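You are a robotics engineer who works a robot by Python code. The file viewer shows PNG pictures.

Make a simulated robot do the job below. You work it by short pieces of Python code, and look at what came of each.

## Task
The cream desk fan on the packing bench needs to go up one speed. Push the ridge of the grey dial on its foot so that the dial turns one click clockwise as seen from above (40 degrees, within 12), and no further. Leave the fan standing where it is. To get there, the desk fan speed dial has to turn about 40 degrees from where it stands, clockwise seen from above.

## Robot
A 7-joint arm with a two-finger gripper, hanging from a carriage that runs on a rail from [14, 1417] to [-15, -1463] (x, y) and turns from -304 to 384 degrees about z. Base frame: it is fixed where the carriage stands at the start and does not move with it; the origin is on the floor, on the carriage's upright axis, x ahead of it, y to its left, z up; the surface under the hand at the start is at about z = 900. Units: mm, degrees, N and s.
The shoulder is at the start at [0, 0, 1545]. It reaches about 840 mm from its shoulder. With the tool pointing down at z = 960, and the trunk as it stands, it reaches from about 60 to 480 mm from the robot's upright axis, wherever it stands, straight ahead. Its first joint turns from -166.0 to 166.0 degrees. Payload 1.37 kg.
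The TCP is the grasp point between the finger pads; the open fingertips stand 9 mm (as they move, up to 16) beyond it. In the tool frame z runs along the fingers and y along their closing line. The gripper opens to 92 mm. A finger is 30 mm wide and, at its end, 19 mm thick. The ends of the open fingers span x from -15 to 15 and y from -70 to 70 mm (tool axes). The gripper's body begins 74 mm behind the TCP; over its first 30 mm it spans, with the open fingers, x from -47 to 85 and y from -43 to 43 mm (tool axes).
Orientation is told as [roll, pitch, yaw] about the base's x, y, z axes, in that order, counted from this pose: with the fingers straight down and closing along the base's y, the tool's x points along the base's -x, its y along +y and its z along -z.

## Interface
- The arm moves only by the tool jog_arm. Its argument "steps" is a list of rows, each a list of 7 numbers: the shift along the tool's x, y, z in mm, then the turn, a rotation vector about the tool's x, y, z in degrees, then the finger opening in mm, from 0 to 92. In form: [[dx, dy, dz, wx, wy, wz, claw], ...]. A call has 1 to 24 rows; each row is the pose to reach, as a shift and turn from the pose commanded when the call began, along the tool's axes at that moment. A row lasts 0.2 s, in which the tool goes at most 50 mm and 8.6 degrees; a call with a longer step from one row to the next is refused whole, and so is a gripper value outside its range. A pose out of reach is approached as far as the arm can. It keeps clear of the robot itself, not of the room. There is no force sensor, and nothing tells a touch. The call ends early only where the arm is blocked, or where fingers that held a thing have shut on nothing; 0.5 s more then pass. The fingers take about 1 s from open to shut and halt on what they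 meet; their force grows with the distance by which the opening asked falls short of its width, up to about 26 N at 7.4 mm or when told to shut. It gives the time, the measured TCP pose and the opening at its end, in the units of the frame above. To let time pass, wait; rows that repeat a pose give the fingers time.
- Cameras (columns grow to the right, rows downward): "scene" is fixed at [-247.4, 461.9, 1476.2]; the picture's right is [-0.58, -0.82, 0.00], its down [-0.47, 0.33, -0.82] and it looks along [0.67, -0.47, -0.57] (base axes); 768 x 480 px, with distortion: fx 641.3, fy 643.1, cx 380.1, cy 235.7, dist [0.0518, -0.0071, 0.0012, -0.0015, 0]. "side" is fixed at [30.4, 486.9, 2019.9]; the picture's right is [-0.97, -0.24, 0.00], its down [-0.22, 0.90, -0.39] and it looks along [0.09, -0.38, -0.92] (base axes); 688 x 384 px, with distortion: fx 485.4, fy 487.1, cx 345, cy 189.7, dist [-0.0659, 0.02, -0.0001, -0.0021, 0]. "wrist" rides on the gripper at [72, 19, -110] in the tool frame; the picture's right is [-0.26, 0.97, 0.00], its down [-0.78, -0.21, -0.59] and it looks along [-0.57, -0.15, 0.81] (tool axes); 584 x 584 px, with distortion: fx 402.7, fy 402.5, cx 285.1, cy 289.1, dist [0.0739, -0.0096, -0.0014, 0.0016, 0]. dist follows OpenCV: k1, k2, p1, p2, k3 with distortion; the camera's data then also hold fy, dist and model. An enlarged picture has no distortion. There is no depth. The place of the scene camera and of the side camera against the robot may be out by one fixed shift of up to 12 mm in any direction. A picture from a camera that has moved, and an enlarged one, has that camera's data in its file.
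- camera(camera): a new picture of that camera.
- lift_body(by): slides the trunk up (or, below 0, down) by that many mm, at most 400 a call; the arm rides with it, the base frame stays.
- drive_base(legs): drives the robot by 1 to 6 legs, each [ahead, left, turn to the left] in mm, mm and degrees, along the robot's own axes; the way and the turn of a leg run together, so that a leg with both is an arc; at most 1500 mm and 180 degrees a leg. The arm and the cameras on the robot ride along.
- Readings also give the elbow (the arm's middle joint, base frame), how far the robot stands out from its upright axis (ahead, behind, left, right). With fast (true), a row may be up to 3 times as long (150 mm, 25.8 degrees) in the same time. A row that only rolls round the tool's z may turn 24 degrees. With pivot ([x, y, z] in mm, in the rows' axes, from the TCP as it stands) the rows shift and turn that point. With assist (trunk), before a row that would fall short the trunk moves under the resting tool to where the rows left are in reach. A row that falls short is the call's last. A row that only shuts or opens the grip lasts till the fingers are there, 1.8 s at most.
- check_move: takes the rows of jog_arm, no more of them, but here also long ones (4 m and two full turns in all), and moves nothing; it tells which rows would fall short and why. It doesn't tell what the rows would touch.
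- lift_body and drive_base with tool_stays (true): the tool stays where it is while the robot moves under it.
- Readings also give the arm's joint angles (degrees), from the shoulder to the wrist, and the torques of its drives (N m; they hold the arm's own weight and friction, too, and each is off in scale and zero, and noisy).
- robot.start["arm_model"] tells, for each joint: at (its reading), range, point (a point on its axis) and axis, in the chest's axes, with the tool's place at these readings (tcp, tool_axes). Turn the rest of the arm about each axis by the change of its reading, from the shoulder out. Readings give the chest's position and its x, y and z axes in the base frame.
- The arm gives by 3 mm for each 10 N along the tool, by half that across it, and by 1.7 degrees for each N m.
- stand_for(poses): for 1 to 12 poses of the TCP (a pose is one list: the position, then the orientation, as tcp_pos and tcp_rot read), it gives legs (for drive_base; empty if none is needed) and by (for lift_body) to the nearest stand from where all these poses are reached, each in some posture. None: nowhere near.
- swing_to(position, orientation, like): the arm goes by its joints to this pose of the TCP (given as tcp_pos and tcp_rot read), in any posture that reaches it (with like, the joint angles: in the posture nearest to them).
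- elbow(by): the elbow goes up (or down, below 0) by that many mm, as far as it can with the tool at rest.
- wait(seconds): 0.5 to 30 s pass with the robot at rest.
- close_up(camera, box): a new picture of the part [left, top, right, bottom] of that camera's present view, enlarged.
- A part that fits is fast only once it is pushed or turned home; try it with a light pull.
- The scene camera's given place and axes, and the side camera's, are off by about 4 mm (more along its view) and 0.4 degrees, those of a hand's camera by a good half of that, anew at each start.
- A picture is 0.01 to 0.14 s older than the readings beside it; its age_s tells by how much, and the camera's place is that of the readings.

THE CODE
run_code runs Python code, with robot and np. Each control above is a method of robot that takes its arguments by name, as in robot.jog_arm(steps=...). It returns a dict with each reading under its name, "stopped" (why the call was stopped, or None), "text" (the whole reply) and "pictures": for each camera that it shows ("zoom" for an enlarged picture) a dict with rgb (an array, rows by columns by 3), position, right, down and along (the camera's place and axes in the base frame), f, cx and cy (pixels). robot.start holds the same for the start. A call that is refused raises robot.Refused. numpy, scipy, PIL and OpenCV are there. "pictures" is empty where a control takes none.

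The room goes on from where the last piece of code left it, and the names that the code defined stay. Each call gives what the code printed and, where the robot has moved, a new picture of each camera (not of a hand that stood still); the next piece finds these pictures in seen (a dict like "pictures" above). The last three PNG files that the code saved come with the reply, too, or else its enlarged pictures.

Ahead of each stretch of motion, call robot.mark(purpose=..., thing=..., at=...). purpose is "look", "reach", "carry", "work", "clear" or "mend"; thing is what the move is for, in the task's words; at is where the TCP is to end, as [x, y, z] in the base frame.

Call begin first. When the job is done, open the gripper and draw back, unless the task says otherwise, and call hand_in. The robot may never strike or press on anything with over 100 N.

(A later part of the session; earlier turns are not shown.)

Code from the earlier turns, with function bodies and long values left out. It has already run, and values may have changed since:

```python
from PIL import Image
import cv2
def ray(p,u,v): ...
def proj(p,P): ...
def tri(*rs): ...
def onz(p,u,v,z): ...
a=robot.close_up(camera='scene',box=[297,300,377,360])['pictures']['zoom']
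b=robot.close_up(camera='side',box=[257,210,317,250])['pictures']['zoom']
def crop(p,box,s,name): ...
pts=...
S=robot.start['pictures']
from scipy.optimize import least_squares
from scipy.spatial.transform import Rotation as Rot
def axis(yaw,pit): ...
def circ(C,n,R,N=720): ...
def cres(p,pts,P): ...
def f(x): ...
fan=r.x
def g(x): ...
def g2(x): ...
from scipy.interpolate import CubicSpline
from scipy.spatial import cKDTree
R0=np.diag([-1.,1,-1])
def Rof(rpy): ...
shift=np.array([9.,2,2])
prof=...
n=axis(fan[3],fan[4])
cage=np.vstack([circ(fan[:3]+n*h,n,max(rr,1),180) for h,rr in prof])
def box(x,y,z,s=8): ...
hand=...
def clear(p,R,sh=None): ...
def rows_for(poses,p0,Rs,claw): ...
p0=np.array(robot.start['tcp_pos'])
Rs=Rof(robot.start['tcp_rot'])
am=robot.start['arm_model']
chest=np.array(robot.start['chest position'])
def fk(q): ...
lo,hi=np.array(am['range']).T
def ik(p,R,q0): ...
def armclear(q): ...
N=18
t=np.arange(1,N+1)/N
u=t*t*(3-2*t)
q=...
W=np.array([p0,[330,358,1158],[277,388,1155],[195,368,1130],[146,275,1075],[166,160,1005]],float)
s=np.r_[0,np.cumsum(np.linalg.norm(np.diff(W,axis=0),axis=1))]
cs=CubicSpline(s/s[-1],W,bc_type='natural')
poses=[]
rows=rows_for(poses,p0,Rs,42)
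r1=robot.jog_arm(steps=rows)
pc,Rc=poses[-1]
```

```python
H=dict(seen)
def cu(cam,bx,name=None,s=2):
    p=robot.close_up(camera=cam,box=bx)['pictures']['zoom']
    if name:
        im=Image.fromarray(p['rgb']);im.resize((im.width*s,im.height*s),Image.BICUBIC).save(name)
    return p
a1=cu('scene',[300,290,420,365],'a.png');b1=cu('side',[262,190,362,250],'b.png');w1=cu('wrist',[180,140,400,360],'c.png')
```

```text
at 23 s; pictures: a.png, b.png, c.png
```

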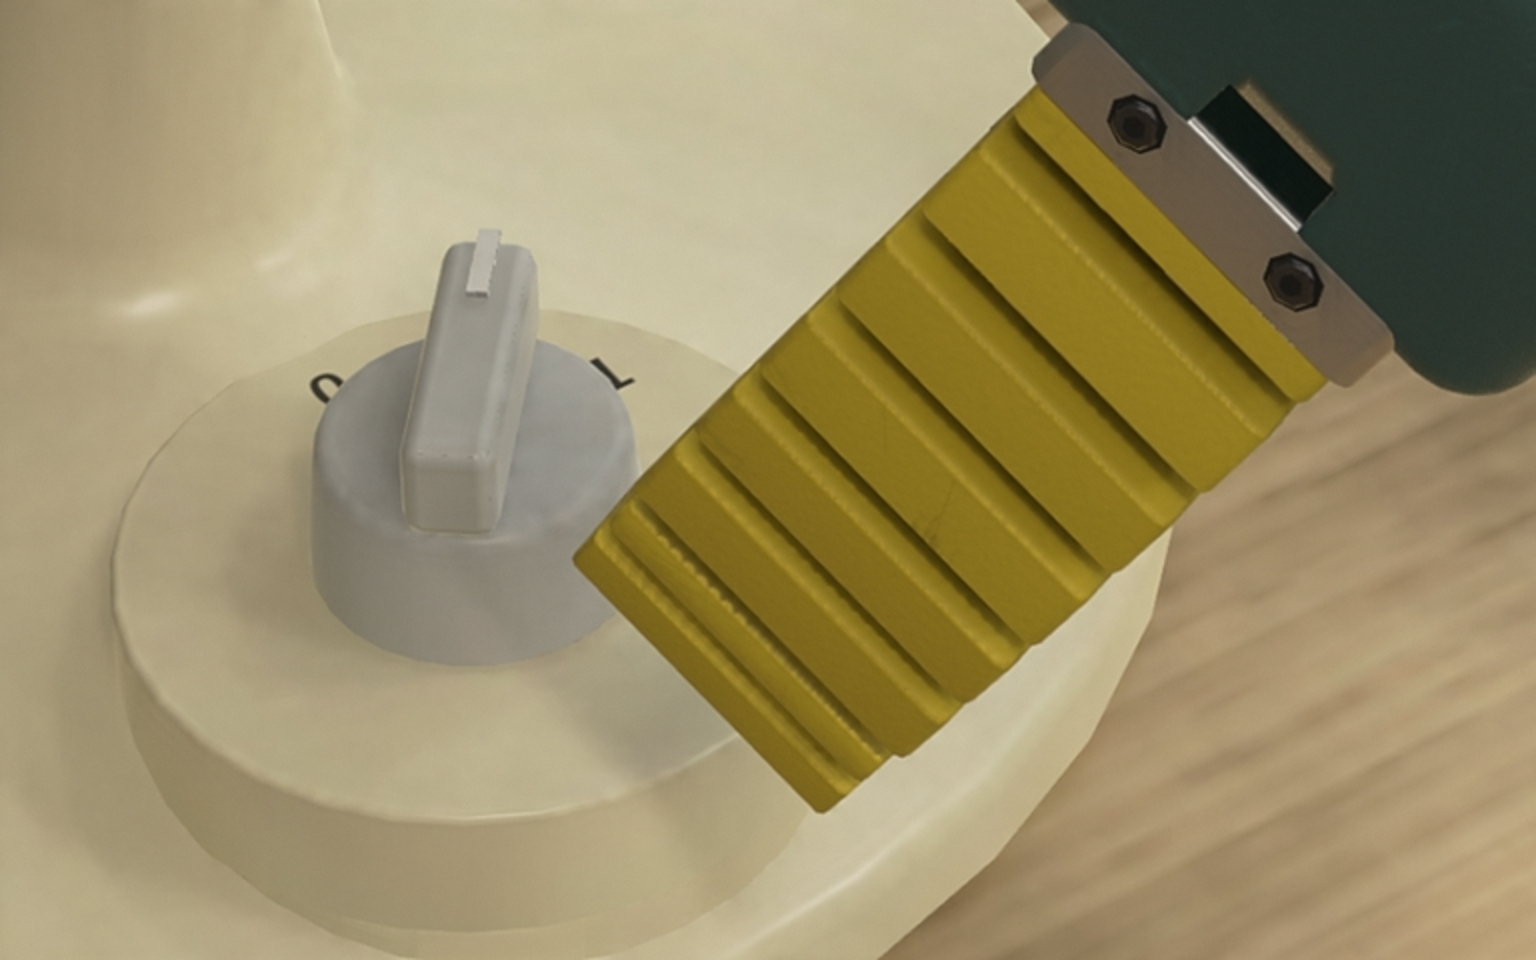

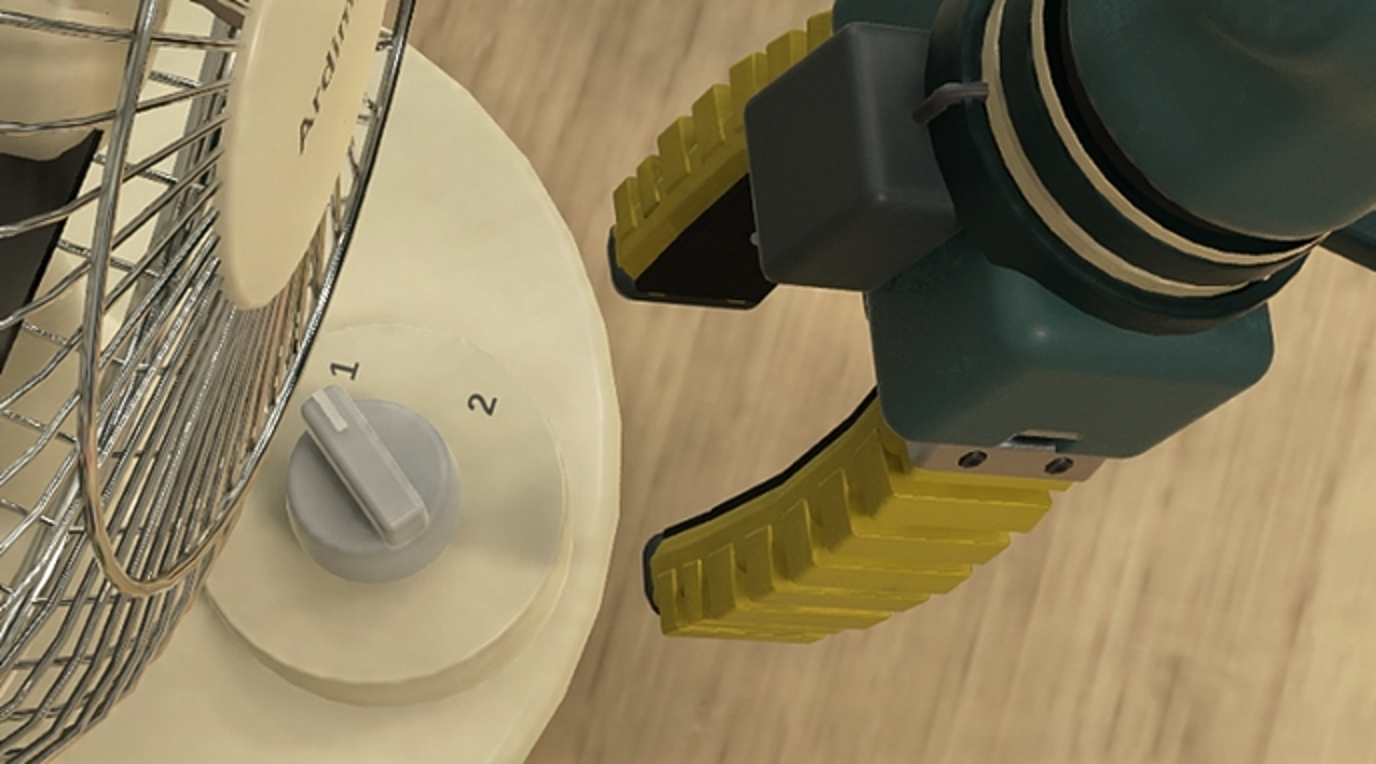

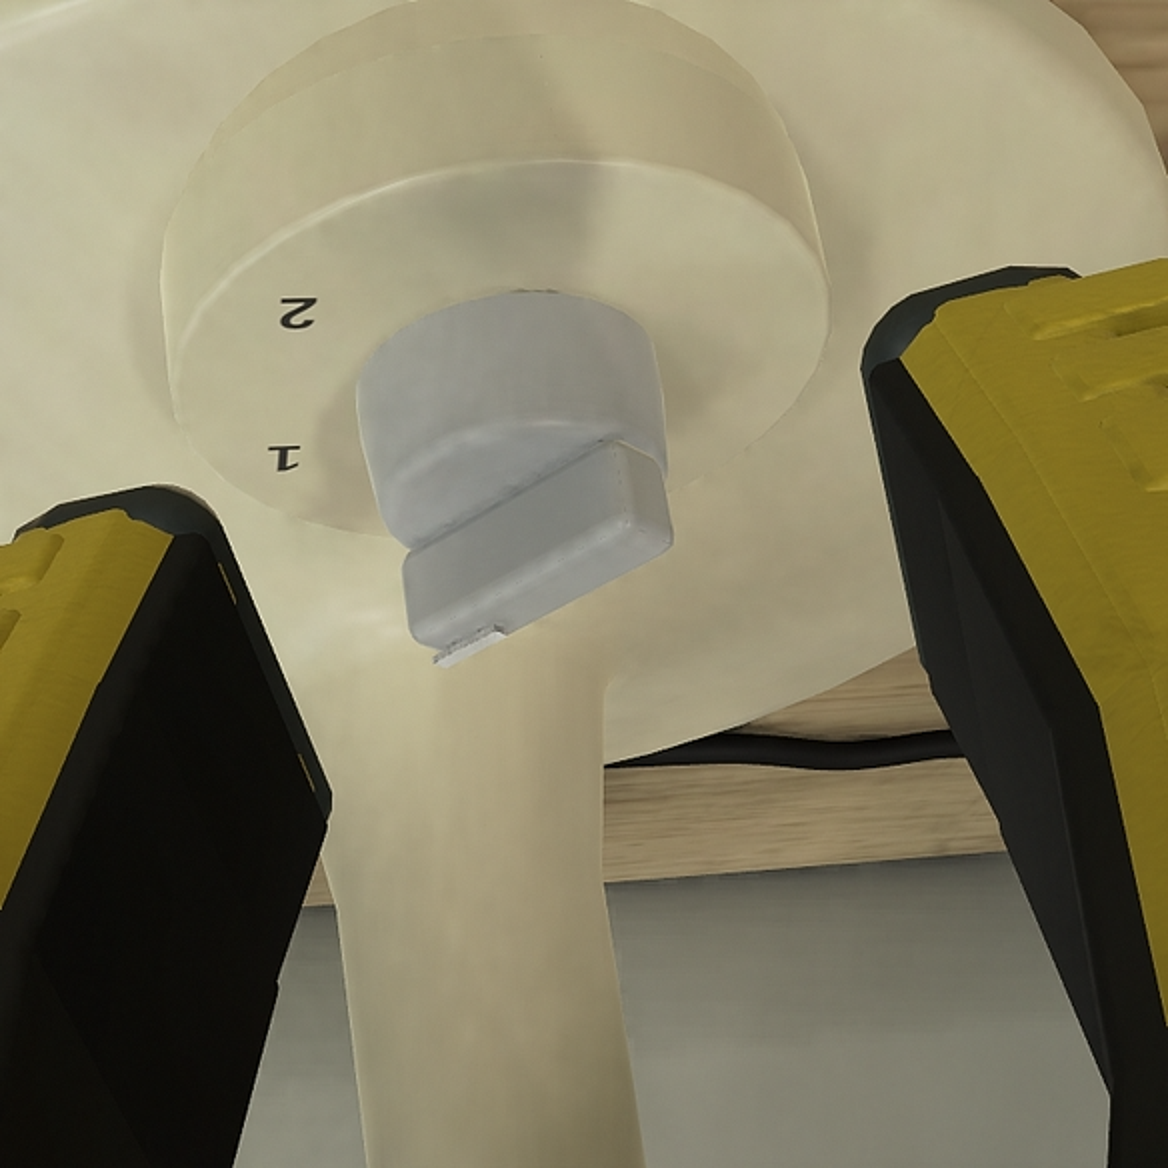

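```python
h=lambda *x:np.array(x,float)/2
pm=np.array(r1['tcp_pos']);Rm=Rof(r1['tcp_rot'])
F={k:tri(ray(a,*pa),ray(b,*pb))[0] for k,(pa,pb) in pts.items()}
obs=[(F['lab2'],w1,h(298,313)),(tri(ray(a1,*h(610,378)),ray(b1,*h(345,370)))[0],w1,h(284,458)),(F['ptr_tip'],w1,h(440,665)),(F['ptr_tail'],w1,h(503,635)),(np.array([139.63,73.97,902.54]),H['wrist'],(28,83))]
bo1=tri(ray(a1,*h(1137,124)),ray(b1,*h(972,459)));bo2=tri(ray(a1,*h(1293,283)),ray(b1,*h(1058,466)))
fc1=tri(ray(a1,*h(573,560)),ray(b1,*h(663,636)));fc2=tri(ray(a1,*h(822,813)),ray(b1,*h(790,641)))
print(bo1,bo2,fc1,fc2)
def f(sv):
    out=[]
    for X,p,uv in obs:
        o,dd=ray(p,*uv);out+=list(np.cross(X-sv-o,dd))
    out.append((Rm.T@((bo1[0]+bo2[0])/2-sv-pm))[0])
    return np.array(out)
rr=least_squares(f,shift);print('shift',rr.x,rr.fun.round(1))
sv=rr.x
for X in (bo1,bo2,fc1,fc2): print((Rm.T@(X[0]-sv-pm)).round(1))
print('wrist cam in tool',Rm.T@(w1['position']-pm))
def ontool(p,uv,ax,val,pm,Rm,sh=0):
    o,dd=ray(p,*uv);o=Rm.T@(o-sh-pm);dd=Rm.T@dd;return o+dd*(val-o[ax])/dd[ax]
for uv in [(862,360),(880,320),(910,295),(1010,266),(1070,268),(1165,258),(220,525),(190,493),(155,485),(60,503),(20,528)]:
    print(uv,ontool(w1,h(*uv),0,14,pm,Rm).round(1))
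for uv in [(332,800),(925,665)]: print(uv,ontool(w1,h(*uv),0,-14,pm,Rm).round(1))
for uv in [(610,235),(610,270),(632,298),(660,535),(645,552),(645,590),(657,612),(663,636),(613,193)]:
    print('side',uv,ontool(b1,h(*uv),0,-14,pm,Rm,sv).round(1))
```

```text
(array([ 127.49150747,  187.0733648 , 1078.39597394]), [0.2172597902432832, 0.21725979024339098]) (array([ 114.66629289,  182.03882495, 1069.47699895]), [0.22238282834205916, 0.22238282834223022]) (array([ 177.99224932,  207.16402257, 1006.08089038]), [0.3979913045489351, 0.39799130454906184]) (array([159.06245236, 196.50209759, 986.12014925]), [1.1443631998357762, 1.1443631998358017])
shift [-20.47551215   0.28550395  15.32626242] [ -0.1   6.7   0.9   0.    4.3   0.7   0.8   1.7   2.3   1.8   1.5   4.1
  -8.1 -29.3   4.8 -17.4]
[-25.6  31.  -53.8]
[ -9.2  31.  -53.7]
[-32.4  31.3  36.4]
[-3.5 28.3 41.6]
wrist cam in tool [  71.19559358   18.12131777 -111.20496975]
(862, 360) [14.  21.1  5.9]
(880, 320) [14.  22.7 10.6]
(910, 295) [14.  24.9 13.1]
(1010, 266) [14.  31.1 13.6]
(1070, 268) [14.  34.3 11.3]
(1165, 258) [14.  39.6  9.5]
(220, 525) [ 14.  -18.9   4.9]
(190, 493) [ 14.  -21.7  10.3]
(155, 485) [ 14.  -24.5  12.7]
(60, 503) [ 14.  -31.2  13.5]
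(20, 528) [ 14.  -33.6  11.3]
(332, 800) [-14.  -22.   14.1]
(925, 665) [-14.   21.4  14.6]
side (610, 235) [-14.  -56.9  71.2]
side (610, 270) [-14.  -50.6  72.5]
side (632, 298) [-14.  -42.6  65.9]
side (660, 535) [-14.    2.5  65.2]
side (645, 552) [-14.    3.7  71. ]
side (645, 590) [-14.   10.3  72.4]
side (657, 612) [-14.   15.5  69.1]
side (663, 636) [-14.   20.3  68. ]
side (613, 193) [-14.  -64.   68.5]
at 23 s; pictures: none, as the robot has not moved
```

```python
K=onz(S['scene'],429,340.5,902.4);print(K,onz(H['wrist'],28,83,900))
obs[-1]=(K,H['wrist'],(28,83))
rr=least_squares(f,shift);print('shift',rr.x,rr.fun.round(1))
sv=rr.x
for X in (bo1,bo2,fc1,fc2): print((Rm.T@(X[0]-sv-pm)).round(1))
for uv in [(610,235),(610,270),(632,298),(660,535),(645,552),(645,590),(657,612),(663,636),(613,193)]:
    print('side',uv,ontool(b1,h(*uv),0,-14,pm,Rm,sv).round(1))
print(tri((a1['position']-sv,ray(a1,*h(822,813))[1]),ray(w1,*h(1165,258))))
# dial model overlay
def dial_lines(C,ang,L=14.7,Wd=4.2,zt=964.3,zk=955.3,zb=939,Rk=15):
    e1=np.array([np.cos(np.radians(ang)),np.sin(np.radians(ang)),0]);e2=np.array([-e1[1],e1[0],0]);Z=np.array([0,0,1.])
    C=np.array([C[0],C[1],0.]);out=[]
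    for z in (zt,zk): out.append(np.array([C+z*Z+i*L*e1+j*Wd*e2 for i,j in [(1,1),(1,-1),(-1,-1),(-1,1),(1,1)]]))
    out+= [circ(C+zk*Z,Z,Rk,60),circ(C+zb*Z,Z,Rk+1,60),circ(C+zb*Z,Z,34,60)]
    return out
def overlay(p,lines,name,s=2,off=0):
    im=cv2.resize(p['rgb'],None,fx=s,fy=s,interpolation=cv2.INTER_CUBIC).copy()
    for l in lines: cv2.polylines(im,[np.int32(proj(p,l+off)*s*16)],False,(255,0,0),1,cv2.LINE_AA,4)
    Image.fromarray(im).save(name)
Cf=np.array([245,176.7])
Ls=dial_lines(Cf,-39.5)
overlay(a1,Ls,'a.png');overlay(b1,Ls,'b.png');overlay(w1,Ls,'c.png',off=-sv)
```

```text
[199.912428    70.01775693 902.4       ] [189.70189271  67.56421299 900.        ]
shift [10.50229897  2.22243037  1.7638557 ] [-0.1 -0.  -0.2  0.  -0.3 -0.  -0.2  0.4 -0.3  0.3 -0.2  0.5  0.   0.2
 -0.1  0.2]
[ -8.   40.6 -81.2]
[  8.4  40.6 -81.1]
[-14.9  40.8   9.1]
[14.  37.9 14.3]
side (610, 235) [-14.  -34.2  14.1]
side (610, 270) [-14.  -28.1  15.4]
side (632, 298) [-14.  -20.4   8.9]
side (660, 535) [-14.   23.3   8.3]
side (645, 552) [-14.   24.4  13.9]
side (645, 590) [-14.   30.8  15.3]
side (657, 612) [-14.   35.8  12.1]
side (663, 636) [-14.   40.5  11. ]
side (613, 193) [-14.  -41.1  11.5]
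(array([145.48859365, 195.03156279, 988.17324413]), [0.2270693520706982, 0.22706935207051637])
at 23 s; pictures: a.png, b.png, c.png
```

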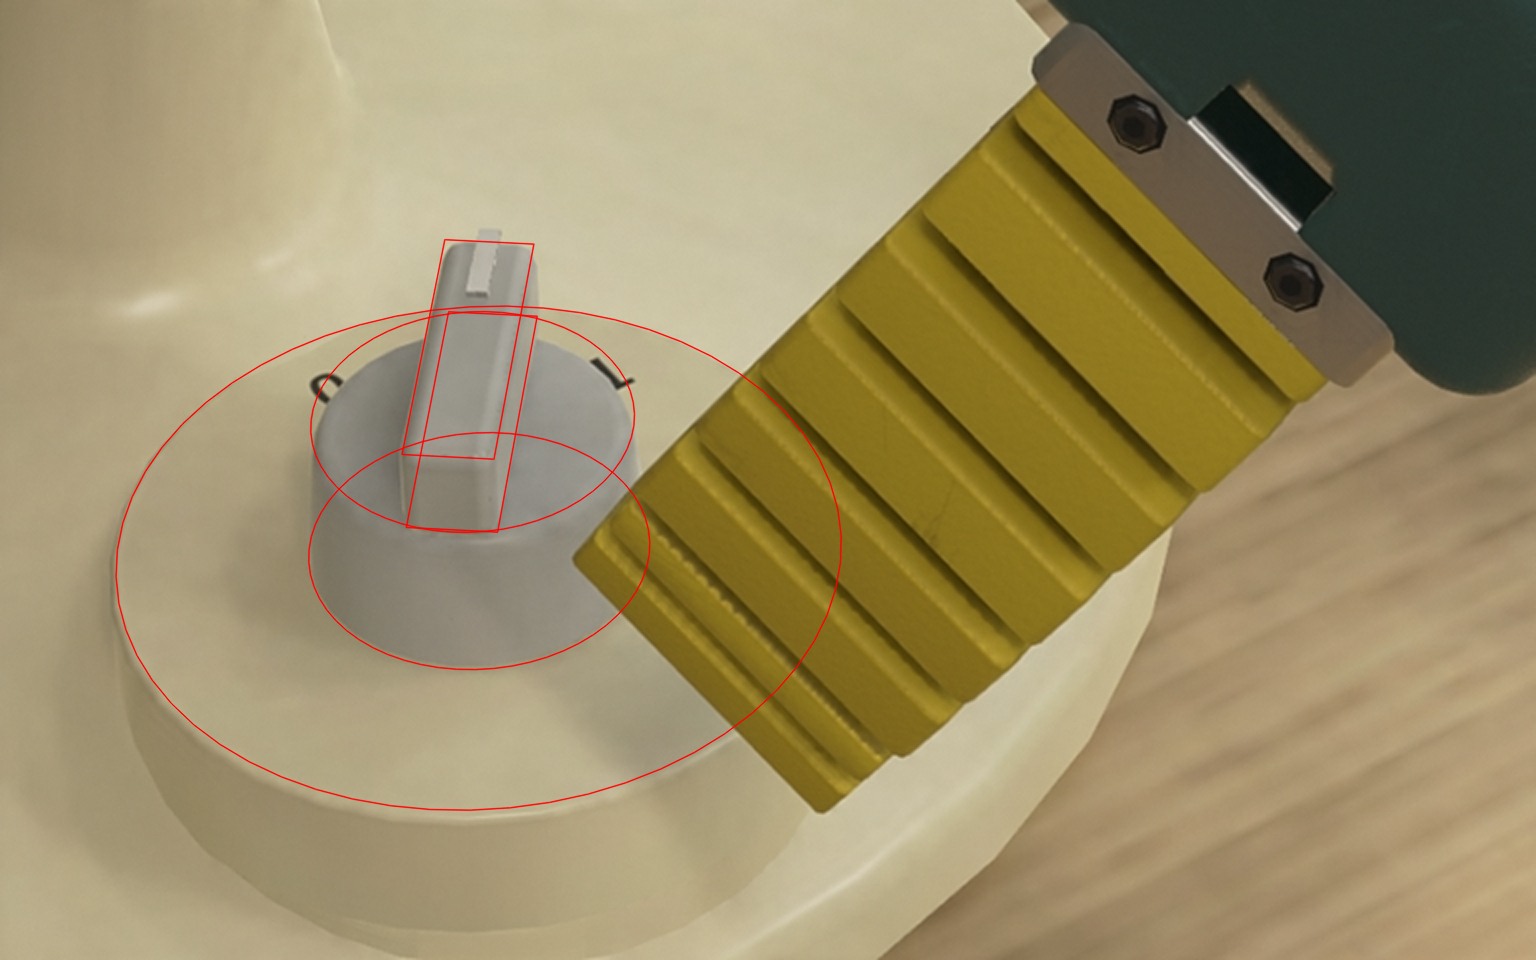

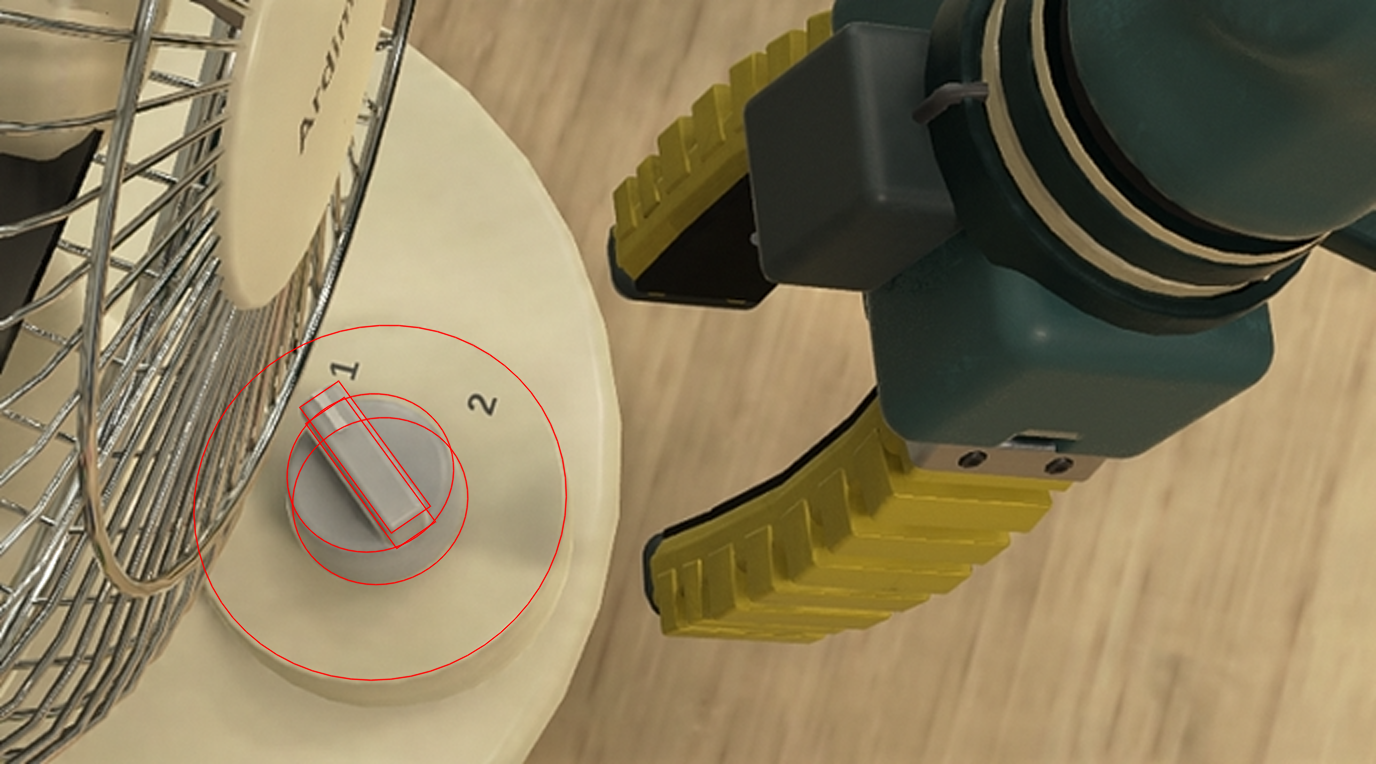

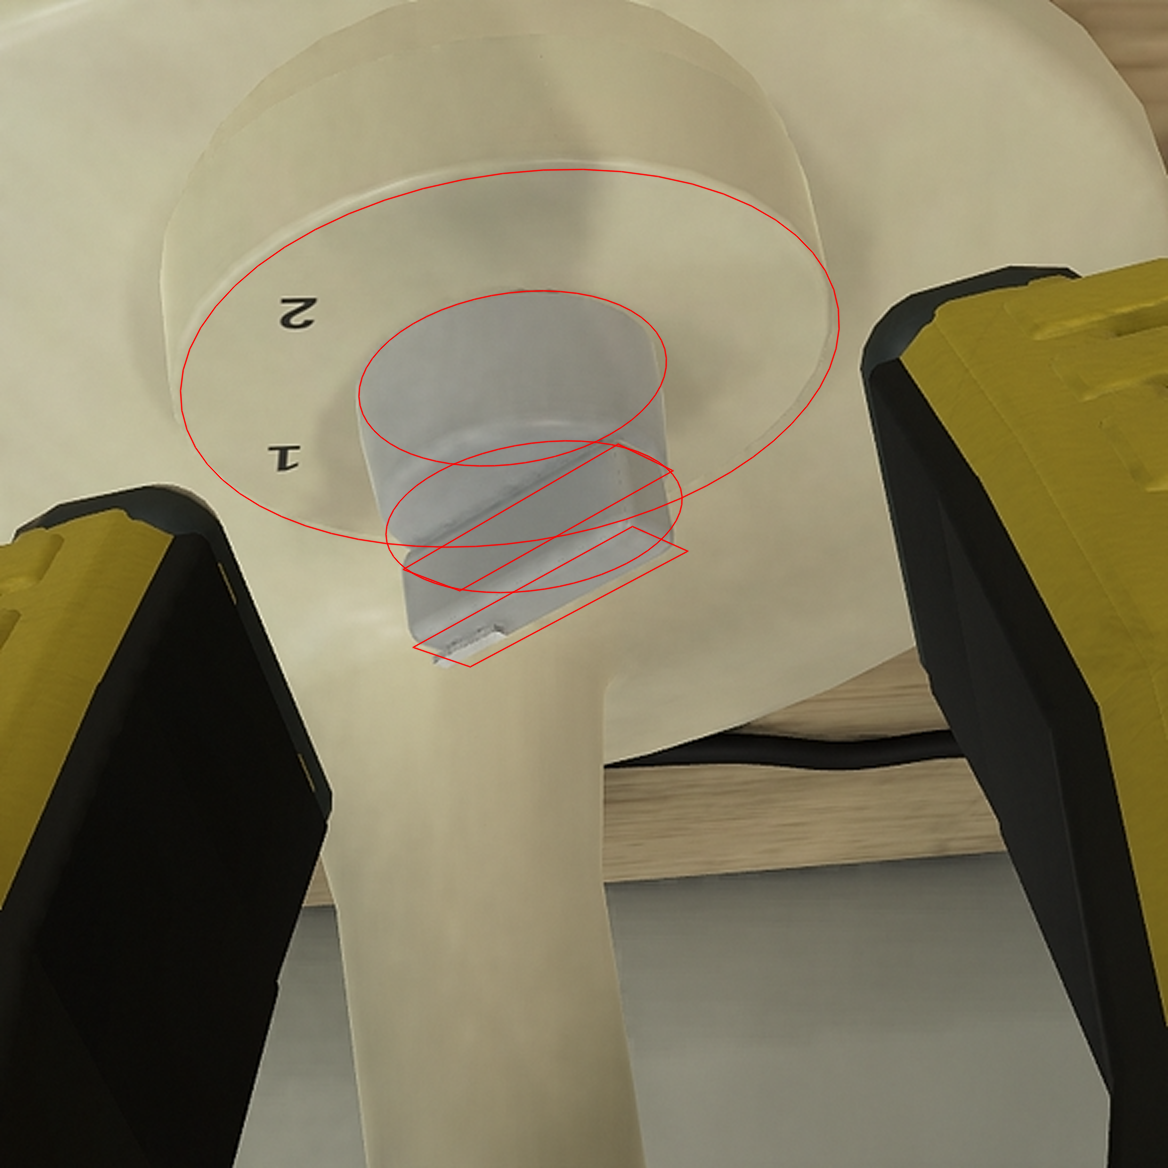

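```python
shift=sv.copy()
def cyl(r,z0,z1): return np.vstack([circ(np.array([0,0,z]),np.array([0,0,1.]),r,36) for z in np.linspace(z0,z1,int(abs(z1-z0)/8)+2)])
hand=np.vstack([box((-27,27),(-44,44),(-118,-74)),box((-48,-20),(-19,19),(-132,-90)),box((55,90),(0,38),(-132,-92)),box((-15,15),(-40,40),(-74,-20)),box((-15,15),(-22,22),(-20,14)),cyl(38,-118,-165),cyl(50,-165,-275)])
im=cv2.resize(H['scene']['rgb'],None,fx=2,fy=2)
for x in proj(H['scene'],hand@Rm.T+pm+sv): cv2.circle(im,tuple(np.int32(x*2).tolist()),1,(255,0,0),-1)
for x in proj(H['scene'],cage[:1800:3]): cv2.circle(im,tuple(np.int32(x*2).tolist()),1,(0,0,255),-1)
Image.fromarray(im).save('a.png')
im=cv2.resize(H['side']['rgb'],None,fx=4,fy=4)
for x in proj(H['side'],hand@Rm.T+pm+sv): cv2.circle(im,tuple(np.int32(x*4).tolist()),1,(255,0,0),-1)
for x in proj(H['side'],cage[:1800:3]): cv2.circle(im,tuple(np.int32(x*4).tolist()),1,(0,0,255),-1)
Image.fromarray(im[400:1150,700:1800]).save('b.png')
C=np.array([234.4,174.2,0]);
def U(dg): return np.array([np.cos(np.radians(dg)),np.sin(np.radians(dg)),0])
for az in (25,30,35):
  for tilt in (22,25,28,31):
    R=Rof([0,-tilt,az]);p=C+8*U(100.5)-4.2*U(10.5)+[0,0,958]-R@np.array([-15,-16,14.])
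    print(az,tilt,p.round(1),round(clear(p,R),1))
```

```text
25 22 [204.7 187.7 965.4] 5.6
25 25 [204.4 187.6 964.3] 9.8
25 28 [204.1 187.4 963.3] 14.6
25 31 [203.9 187.3 962.3] 19.6
30 22 [204.2 185.6 965.4] 5.0
30 25 [203.9 185.4 964.3] 9.2
30 28 [203.7 185.2 963.3] 13.6
30 31 [203.4 185.1 962.3] 18.3
35 22 [203.9 183.4 965.4] 4.5
35 25 [203.7 183.2 964.3] 8.2
35 28 [203.4 183.  963.3] 12.5
35 31 [203.2 182.9 962.3] 17.0
at 23 s; pictures: a.png, b.png
```

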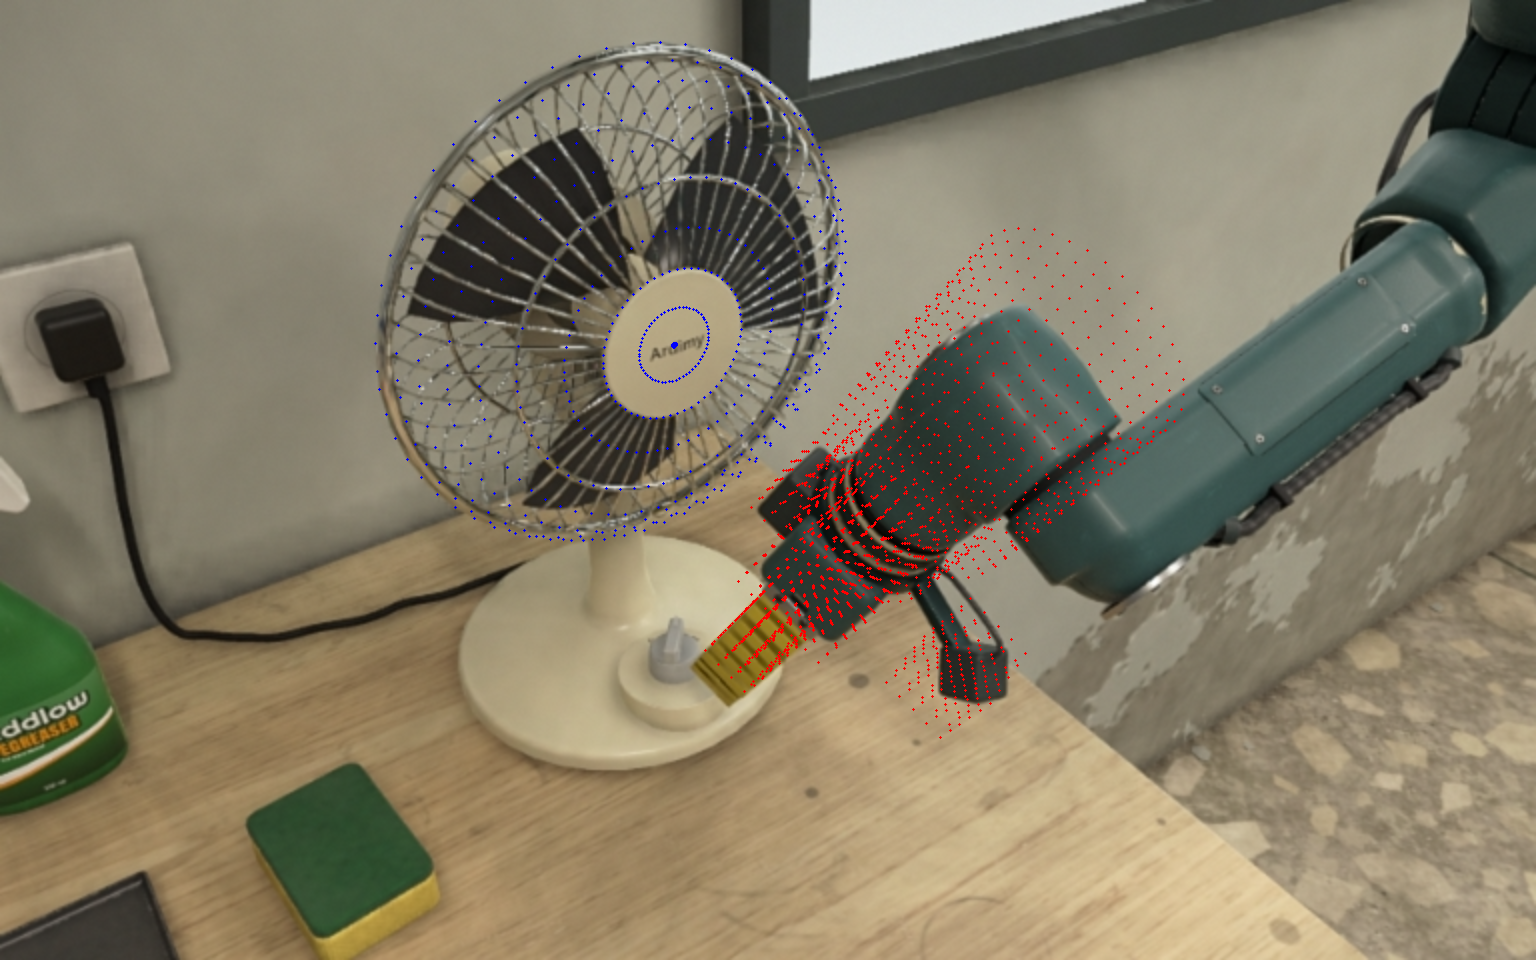

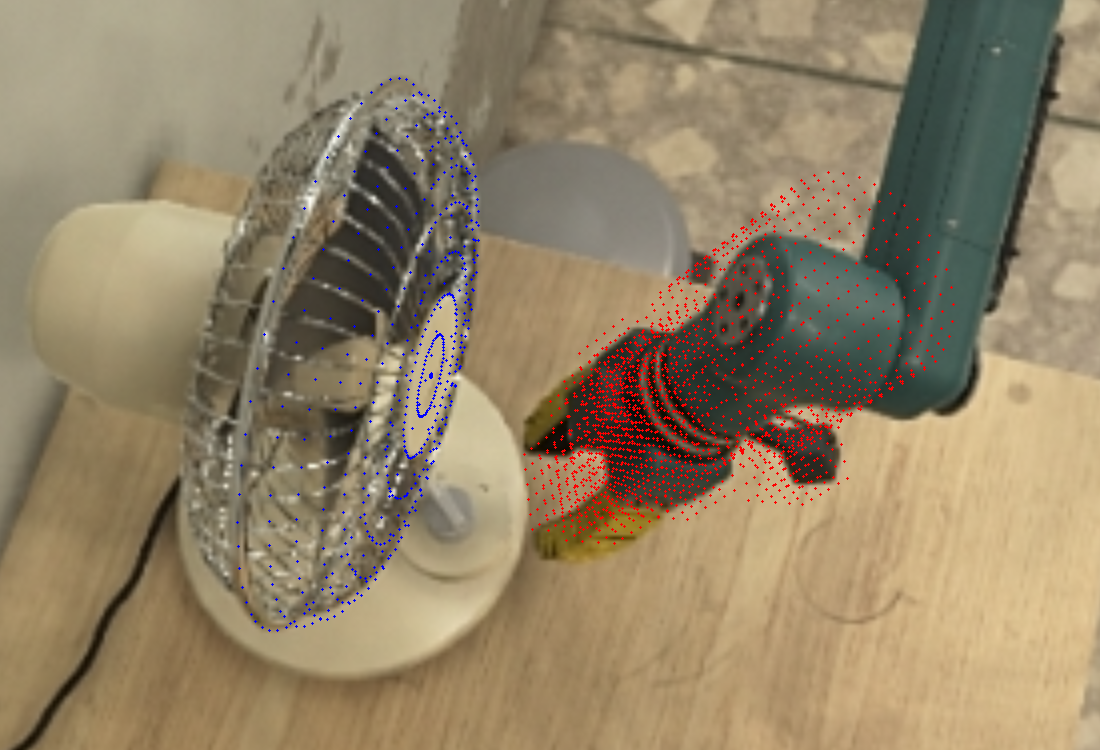

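```python
from scipy.spatial.transform import Slerp
def go(ps,claw):
    global pc,Rc,pm,Rm
    r=robot.jog_arm(steps=rows_for(ps,pc,Rc,claw));pc,Rc=ps[-1]
    pm=np.array(r['tcp_pos']);Rm=Rof(r['tcp_rot']);print(r['text'],'\ncmd',pc.round(1));return r
Rp=Rof([0,-30,30]);pt=np.array([193.5,172.0,967.0])
sl=Slerp([0,1],Rot.from_matrix([Rc,Rp]))
t=np.arange(1,8)/7;uu=t*t*(3-2*t)
ps=[(pc+(pt-pc)*x,sl(x).as_matrix()) for x in uu]
robot.mark(purpose='reach',thing='ridge of the grey dial',at=pt.tolist())
r2=go(ps,0)
a2=cu('scene',[297,295,397,360],'a.png');b2=cu('side',[262,207,332,250],'b.png');w2=cu('wrist',[170,140,410,380],'c.png')
```

```text
time: 24.6
tcp_pos: [192.9, 171.2, 967.7]
tcp_rot: [-0.4, -30.0, 29.9]
gripper_width: 0.0
joint angles: [-72.0, -33.4, 3.8, 100.9, -25.8, -51.3, 54.8]
joint torques: [-0.09, 0.35, 3.56, 5.6, -1.85, 0.21, 0.01]
elbow: [-41.4, -124.4, 1259.8]
joints allow a turn about the tool's z of: [120.0, -220.0]
trunk travel left (down, up): [-584.0, 76.0]
robot x, y, heading: [1.9, 3.7, -0.1]
stands out: [299.0, 101.0, 201.0, 196.0]
chest position: [-0.7, 0.5, 1545.4]
chest axes: [[1.0, 0.0, 0.0], [0.0, 1.0, 0.0], [0.0, 0.0, 1.0]] 
cmd [193.5 172.  967. ]
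at 27 s; pictures: scene, wrist, side, a.png, b.png, c.png
```

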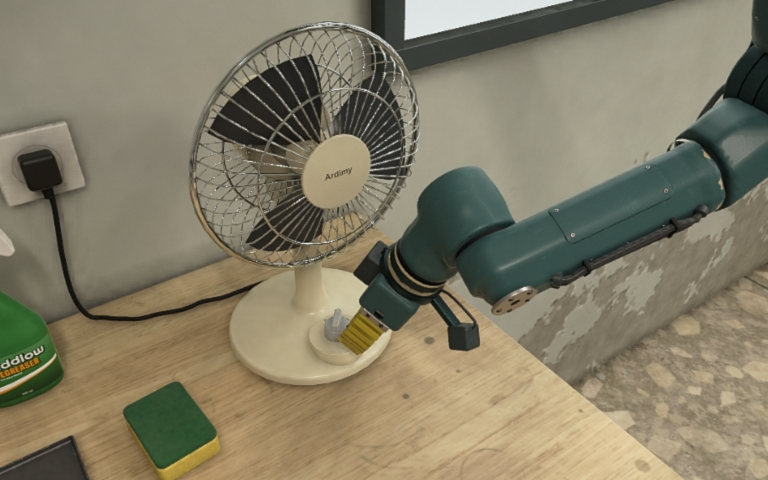

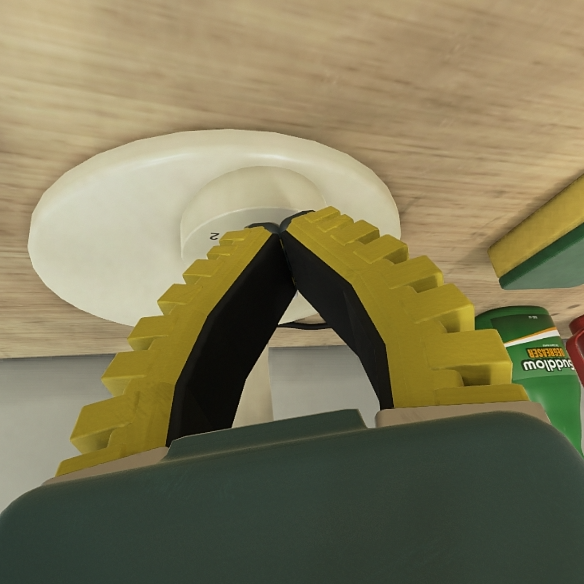

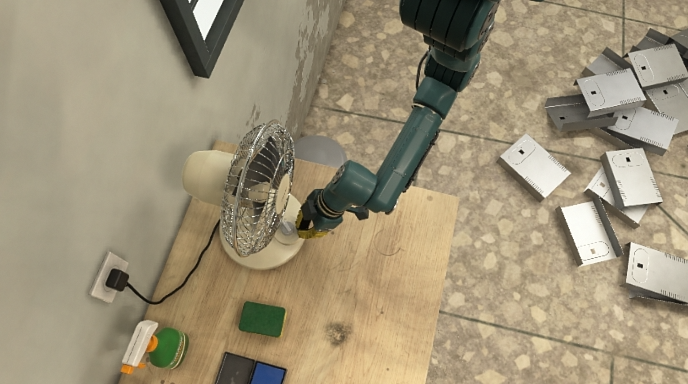

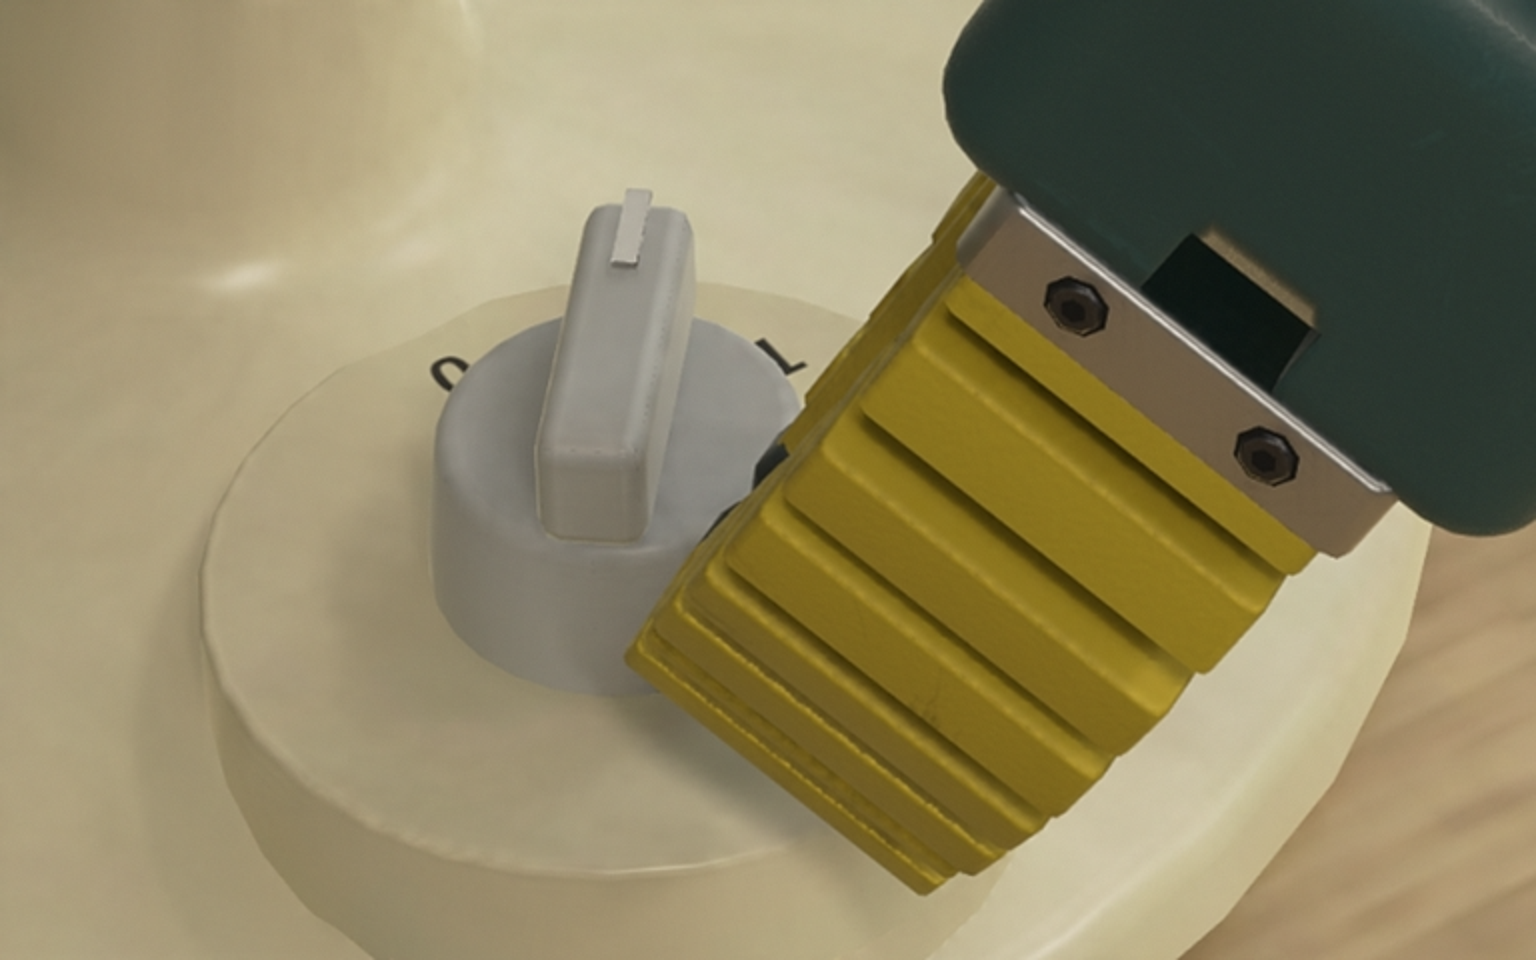

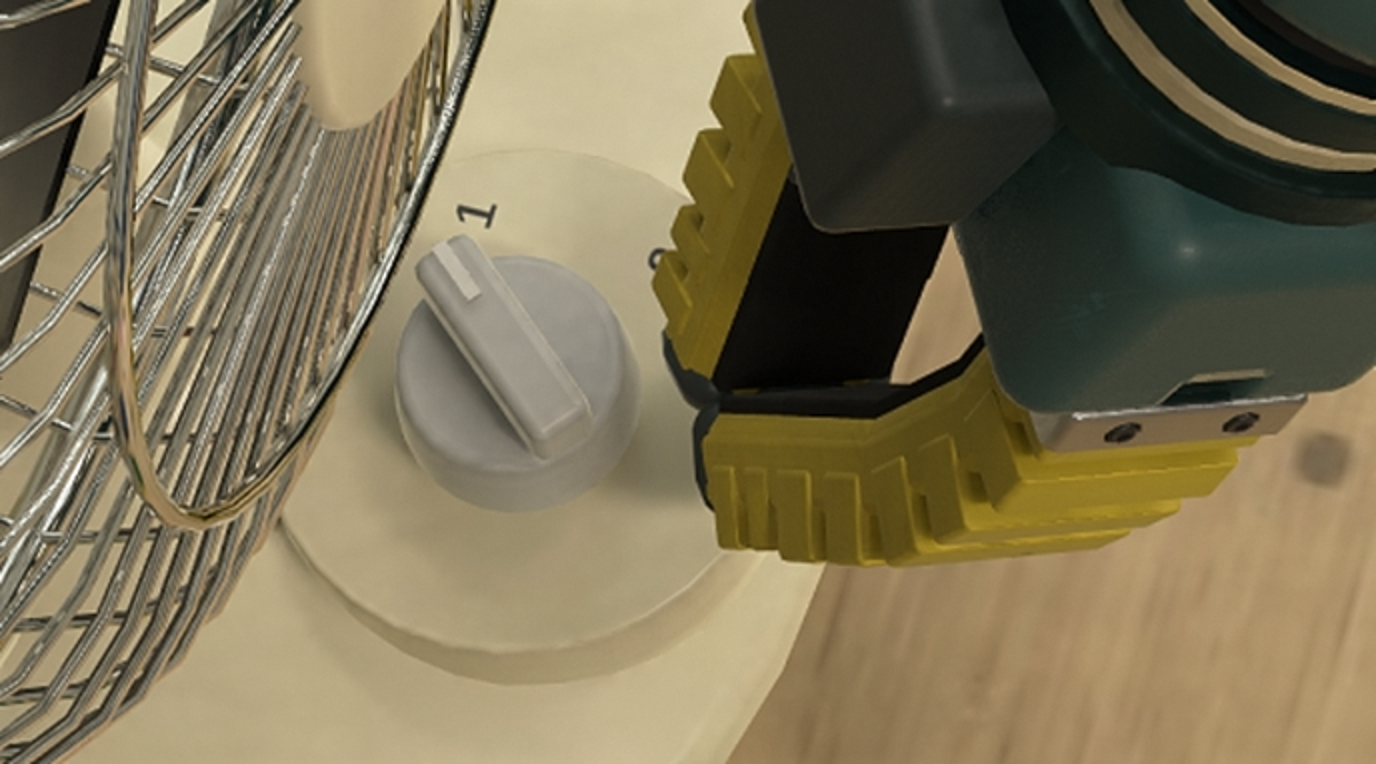

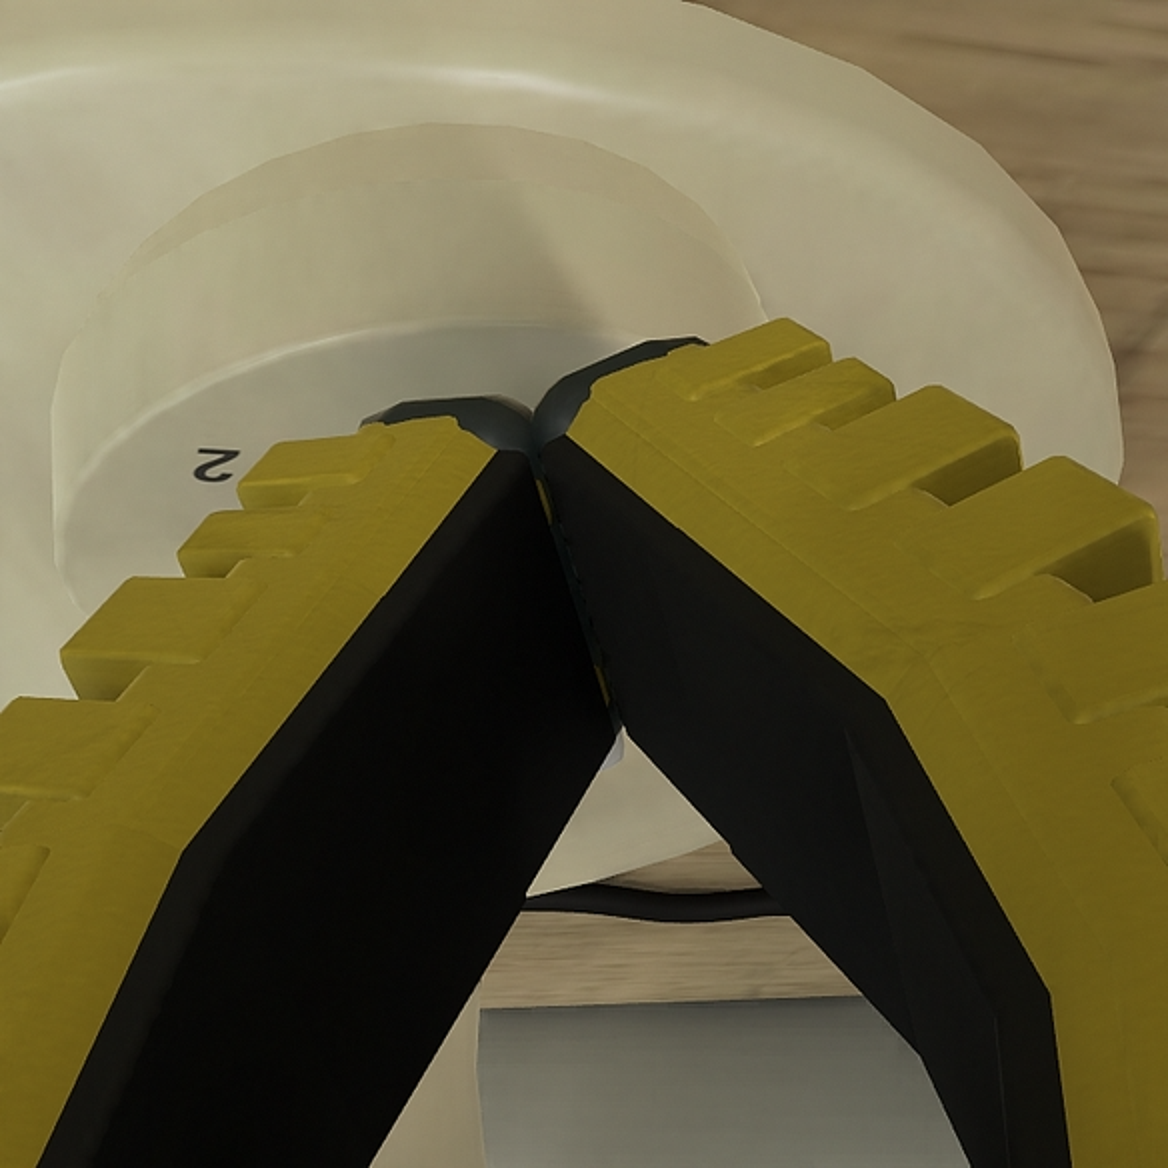

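```python
print('wrist (x=+14.7)')
for uv in [(790,318),(828,342),(690,337),(640,343),(570,375),(535,410),(500,397),(410,400),(362,425),(275,443),(238,488),(178,552),(62,655)]:
    print(uv,ontool(w2,h(*uv),0,14.7,pm,Rm).round(1))
print('side (x=-14.7)')
for uv in [(722,546),(708,500),(696,480),(695,425),(693,405),(667,360),(665,338),(653,285),(662,255),(672,235),(683,178)]:
    print(uv,ontool(b2,h(*uv),0,-14.7,pm,Rm,sv).round(1))
T=lambda X:(Rm.T@(X-pm)).round(1)
X=tri(ray(a2,*h(625,658)),ray(b2,*h(722,546)));print('left front corner',T(X[0]-sv),X[0]-sv,X[1])
X=tri(ray(a2,*h(755,470)),ray(b2,*h(665,345)));print('right cap',T(X[0]-sv),X[0]-sv,X[1])
X=tri((a2['position']-sv,ray(a2,*h(925,895))[1]),ray(w2,*h(790,318)));print('left rear corner',T(X[0]),X)
for pa,pb in [((1076,307),(1122,432)),((1266,456),(1240,422))]:
    X=tri(ray(a2,*h(*pa)),ray(b2,*h(*pb)));print('bolt',T(X[0]-sv),X[1])
# knob top height: the ridge's foot line
print('ridge foot',tri(ray(a2,*h(590,543)),ray(b2,*h(570,448)))[0]-sv, tri((a2['position']-sv,ray(a2,*h(645,538))[1]),ray(w1,*h(610,438))))
```

```text
wrist (x=+14.7)
(790, 318) [14.7 18.1  8.1]
(828, 342) [14.7 20.   3.5]
(690, 337) [14.7 11.5  9. ]
(640, 343) [14.7  8.2  9.9]
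(570, 375) [14.7  3.3  7.7]
(535, 410) [14.7  1.   4. ]
(500, 397) [14.7 -1.4  7.1]
(410, 400) [14.7 -7.8  9.9]
(362, 425) [ 14.7 -11.    7.9]
(275, 443) [ 14.7 -17.3   8.5]
(238, 488) [ 14.7 -19.2   3.2]
(178, 552) [ 14.7 -22.3  -3.5]
(62, 655) [ 14.7 -28.1 -12.8]
side (x=-14.7)
(722, 546) [-14.7  18.6   9.6]
(708, 500) [-14.7  12.   10.2]
(696, 480) [-14.7   8.6  11.9]
(695, 425) [-14.7   2.3   8.6]
(693, 405) [-14.7  -0.1   7.9]
(667, 360) [-14.7  -7.9  11.5]
(665, 338) [-14.7 -10.6  10.6]
(653, 285) [-14.7 -17.8  10.2]
(662, 255) [-14.7 -20.2   6. ]
(672, 235) [-14.7 -21.3   2.2]
(683, 178) [-14.7 -26.4  -4.2]
left front corner [-14.4  18.3  10. ] [198.97965589 195.76274612 966.16012356] [0.1203773645289896, 0.1203773645290319]
right cap [-13.7 -10.   15.2] [214.81376066 172.09663467 961.48754783] [1.6067610678107145, 1.6067610678109077]
left rear corner [14.3 18.3  9.5] (array([177.25940082, 183.18409239, 952.15312174]), [0.3297186910592902, 0.3297186910592679])
bolt [ -7.8  40.6 -78.3] [0.19132051905624653, 0.1913205190561609]
bolt [  8.6  40.7 -78.4] [0.20173725403285267, 0.20173725403289572]
ridge foot [223.99633285 183.98435439 952.27824806] (array([221.64371075, 180.1583383 , 952.37699709]), [0.17698091773144306, 0.17698091773143193])
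at 27 s; pictures: none, as the robot has not moved
```

```python
def tcp_at(th,z=959.3):
    if th>=120: P=C+13.2*U(th)+2.7*U(th+90)-1.5*U(30)-17.5*U(30)+13.3*U(120)
    else: P=C+8.7*U(th)+4.2*U(th+90)-17.5*U(30)+17.8*U(120)
    return P+[0,0,z]
P=[np.array([194.3,174,964.]),np.array([195.6,176.5,960.7]),np.array([197.3,179.3,959.3])]+[tcp_at(th) for th in (144,138,132,126,120,114,108,104)]
print(np.round(P,1),clear(P[-1],Rp))
robot.mark(purpose='work',thing='ridge of the grey dial',at=P[-1].tolist())
r3=go([(p,Rp) for p in P],0)
a3=cu('scene',[297,295,397,360]);b3=cu('side',[262,207,332,250])
Ls=dial_lines(Cf,-79.5,zk=954.1)
overlay(a3,[Ls[0],Ls[4]],'a.png');overlay(b3,[Ls[0],Ls[4]],'b.png')
```

```text
[[194.3 174.  964. ]
 [195.6 176.5 960.7]
 [197.3 179.3 959.3]
 [199.  181.8 959.3]
 [199.7 183.  959.3]
 [200.5 184.2 959.3]
 [201.4 185.3 959.3]
 [202.4 186.3 959.3]
 [203.  187.1 959.3]
 [203.7 187.8 959.3]
 [204.2 188.3 959.3]] 16.24827943892245
time: 29.4
tcp_pos: [203.0, 187.8, 958.7]
tcp_rot: [-0.3, -30.0, 29.9]
gripper_width: 0.0
joint angles: [-70.3, -29.4, 3.9, 97.1, -25.1, -50.9, 52.9]
joint torques: [0.16, 2.71, 4.94, 6.0, -2.02, 0.45, 0.03]
elbow: [-37.6, -106.0, 1251.8]
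joints allow a turn about the tool's z of: [120.0, -220.0]
trunk travel left (down, up): [-584.0, 76.0]
robot x, y, heading: [1.9, 3.7, -0.1]
stands out: [299.0, 99.0, 217.0, 176.0]
chest position: [-0.9, 0.3, 1545.4]
chest axes: [[1.0, 0.0, -0.0002], [0.0, 1.0, -0.0002], [0.0002, 0.0002, 1.0]] 
cmd [204.2 188.3 959.3]
at 30 s; pictures: scene, wrist, side, a.png, b.png
```

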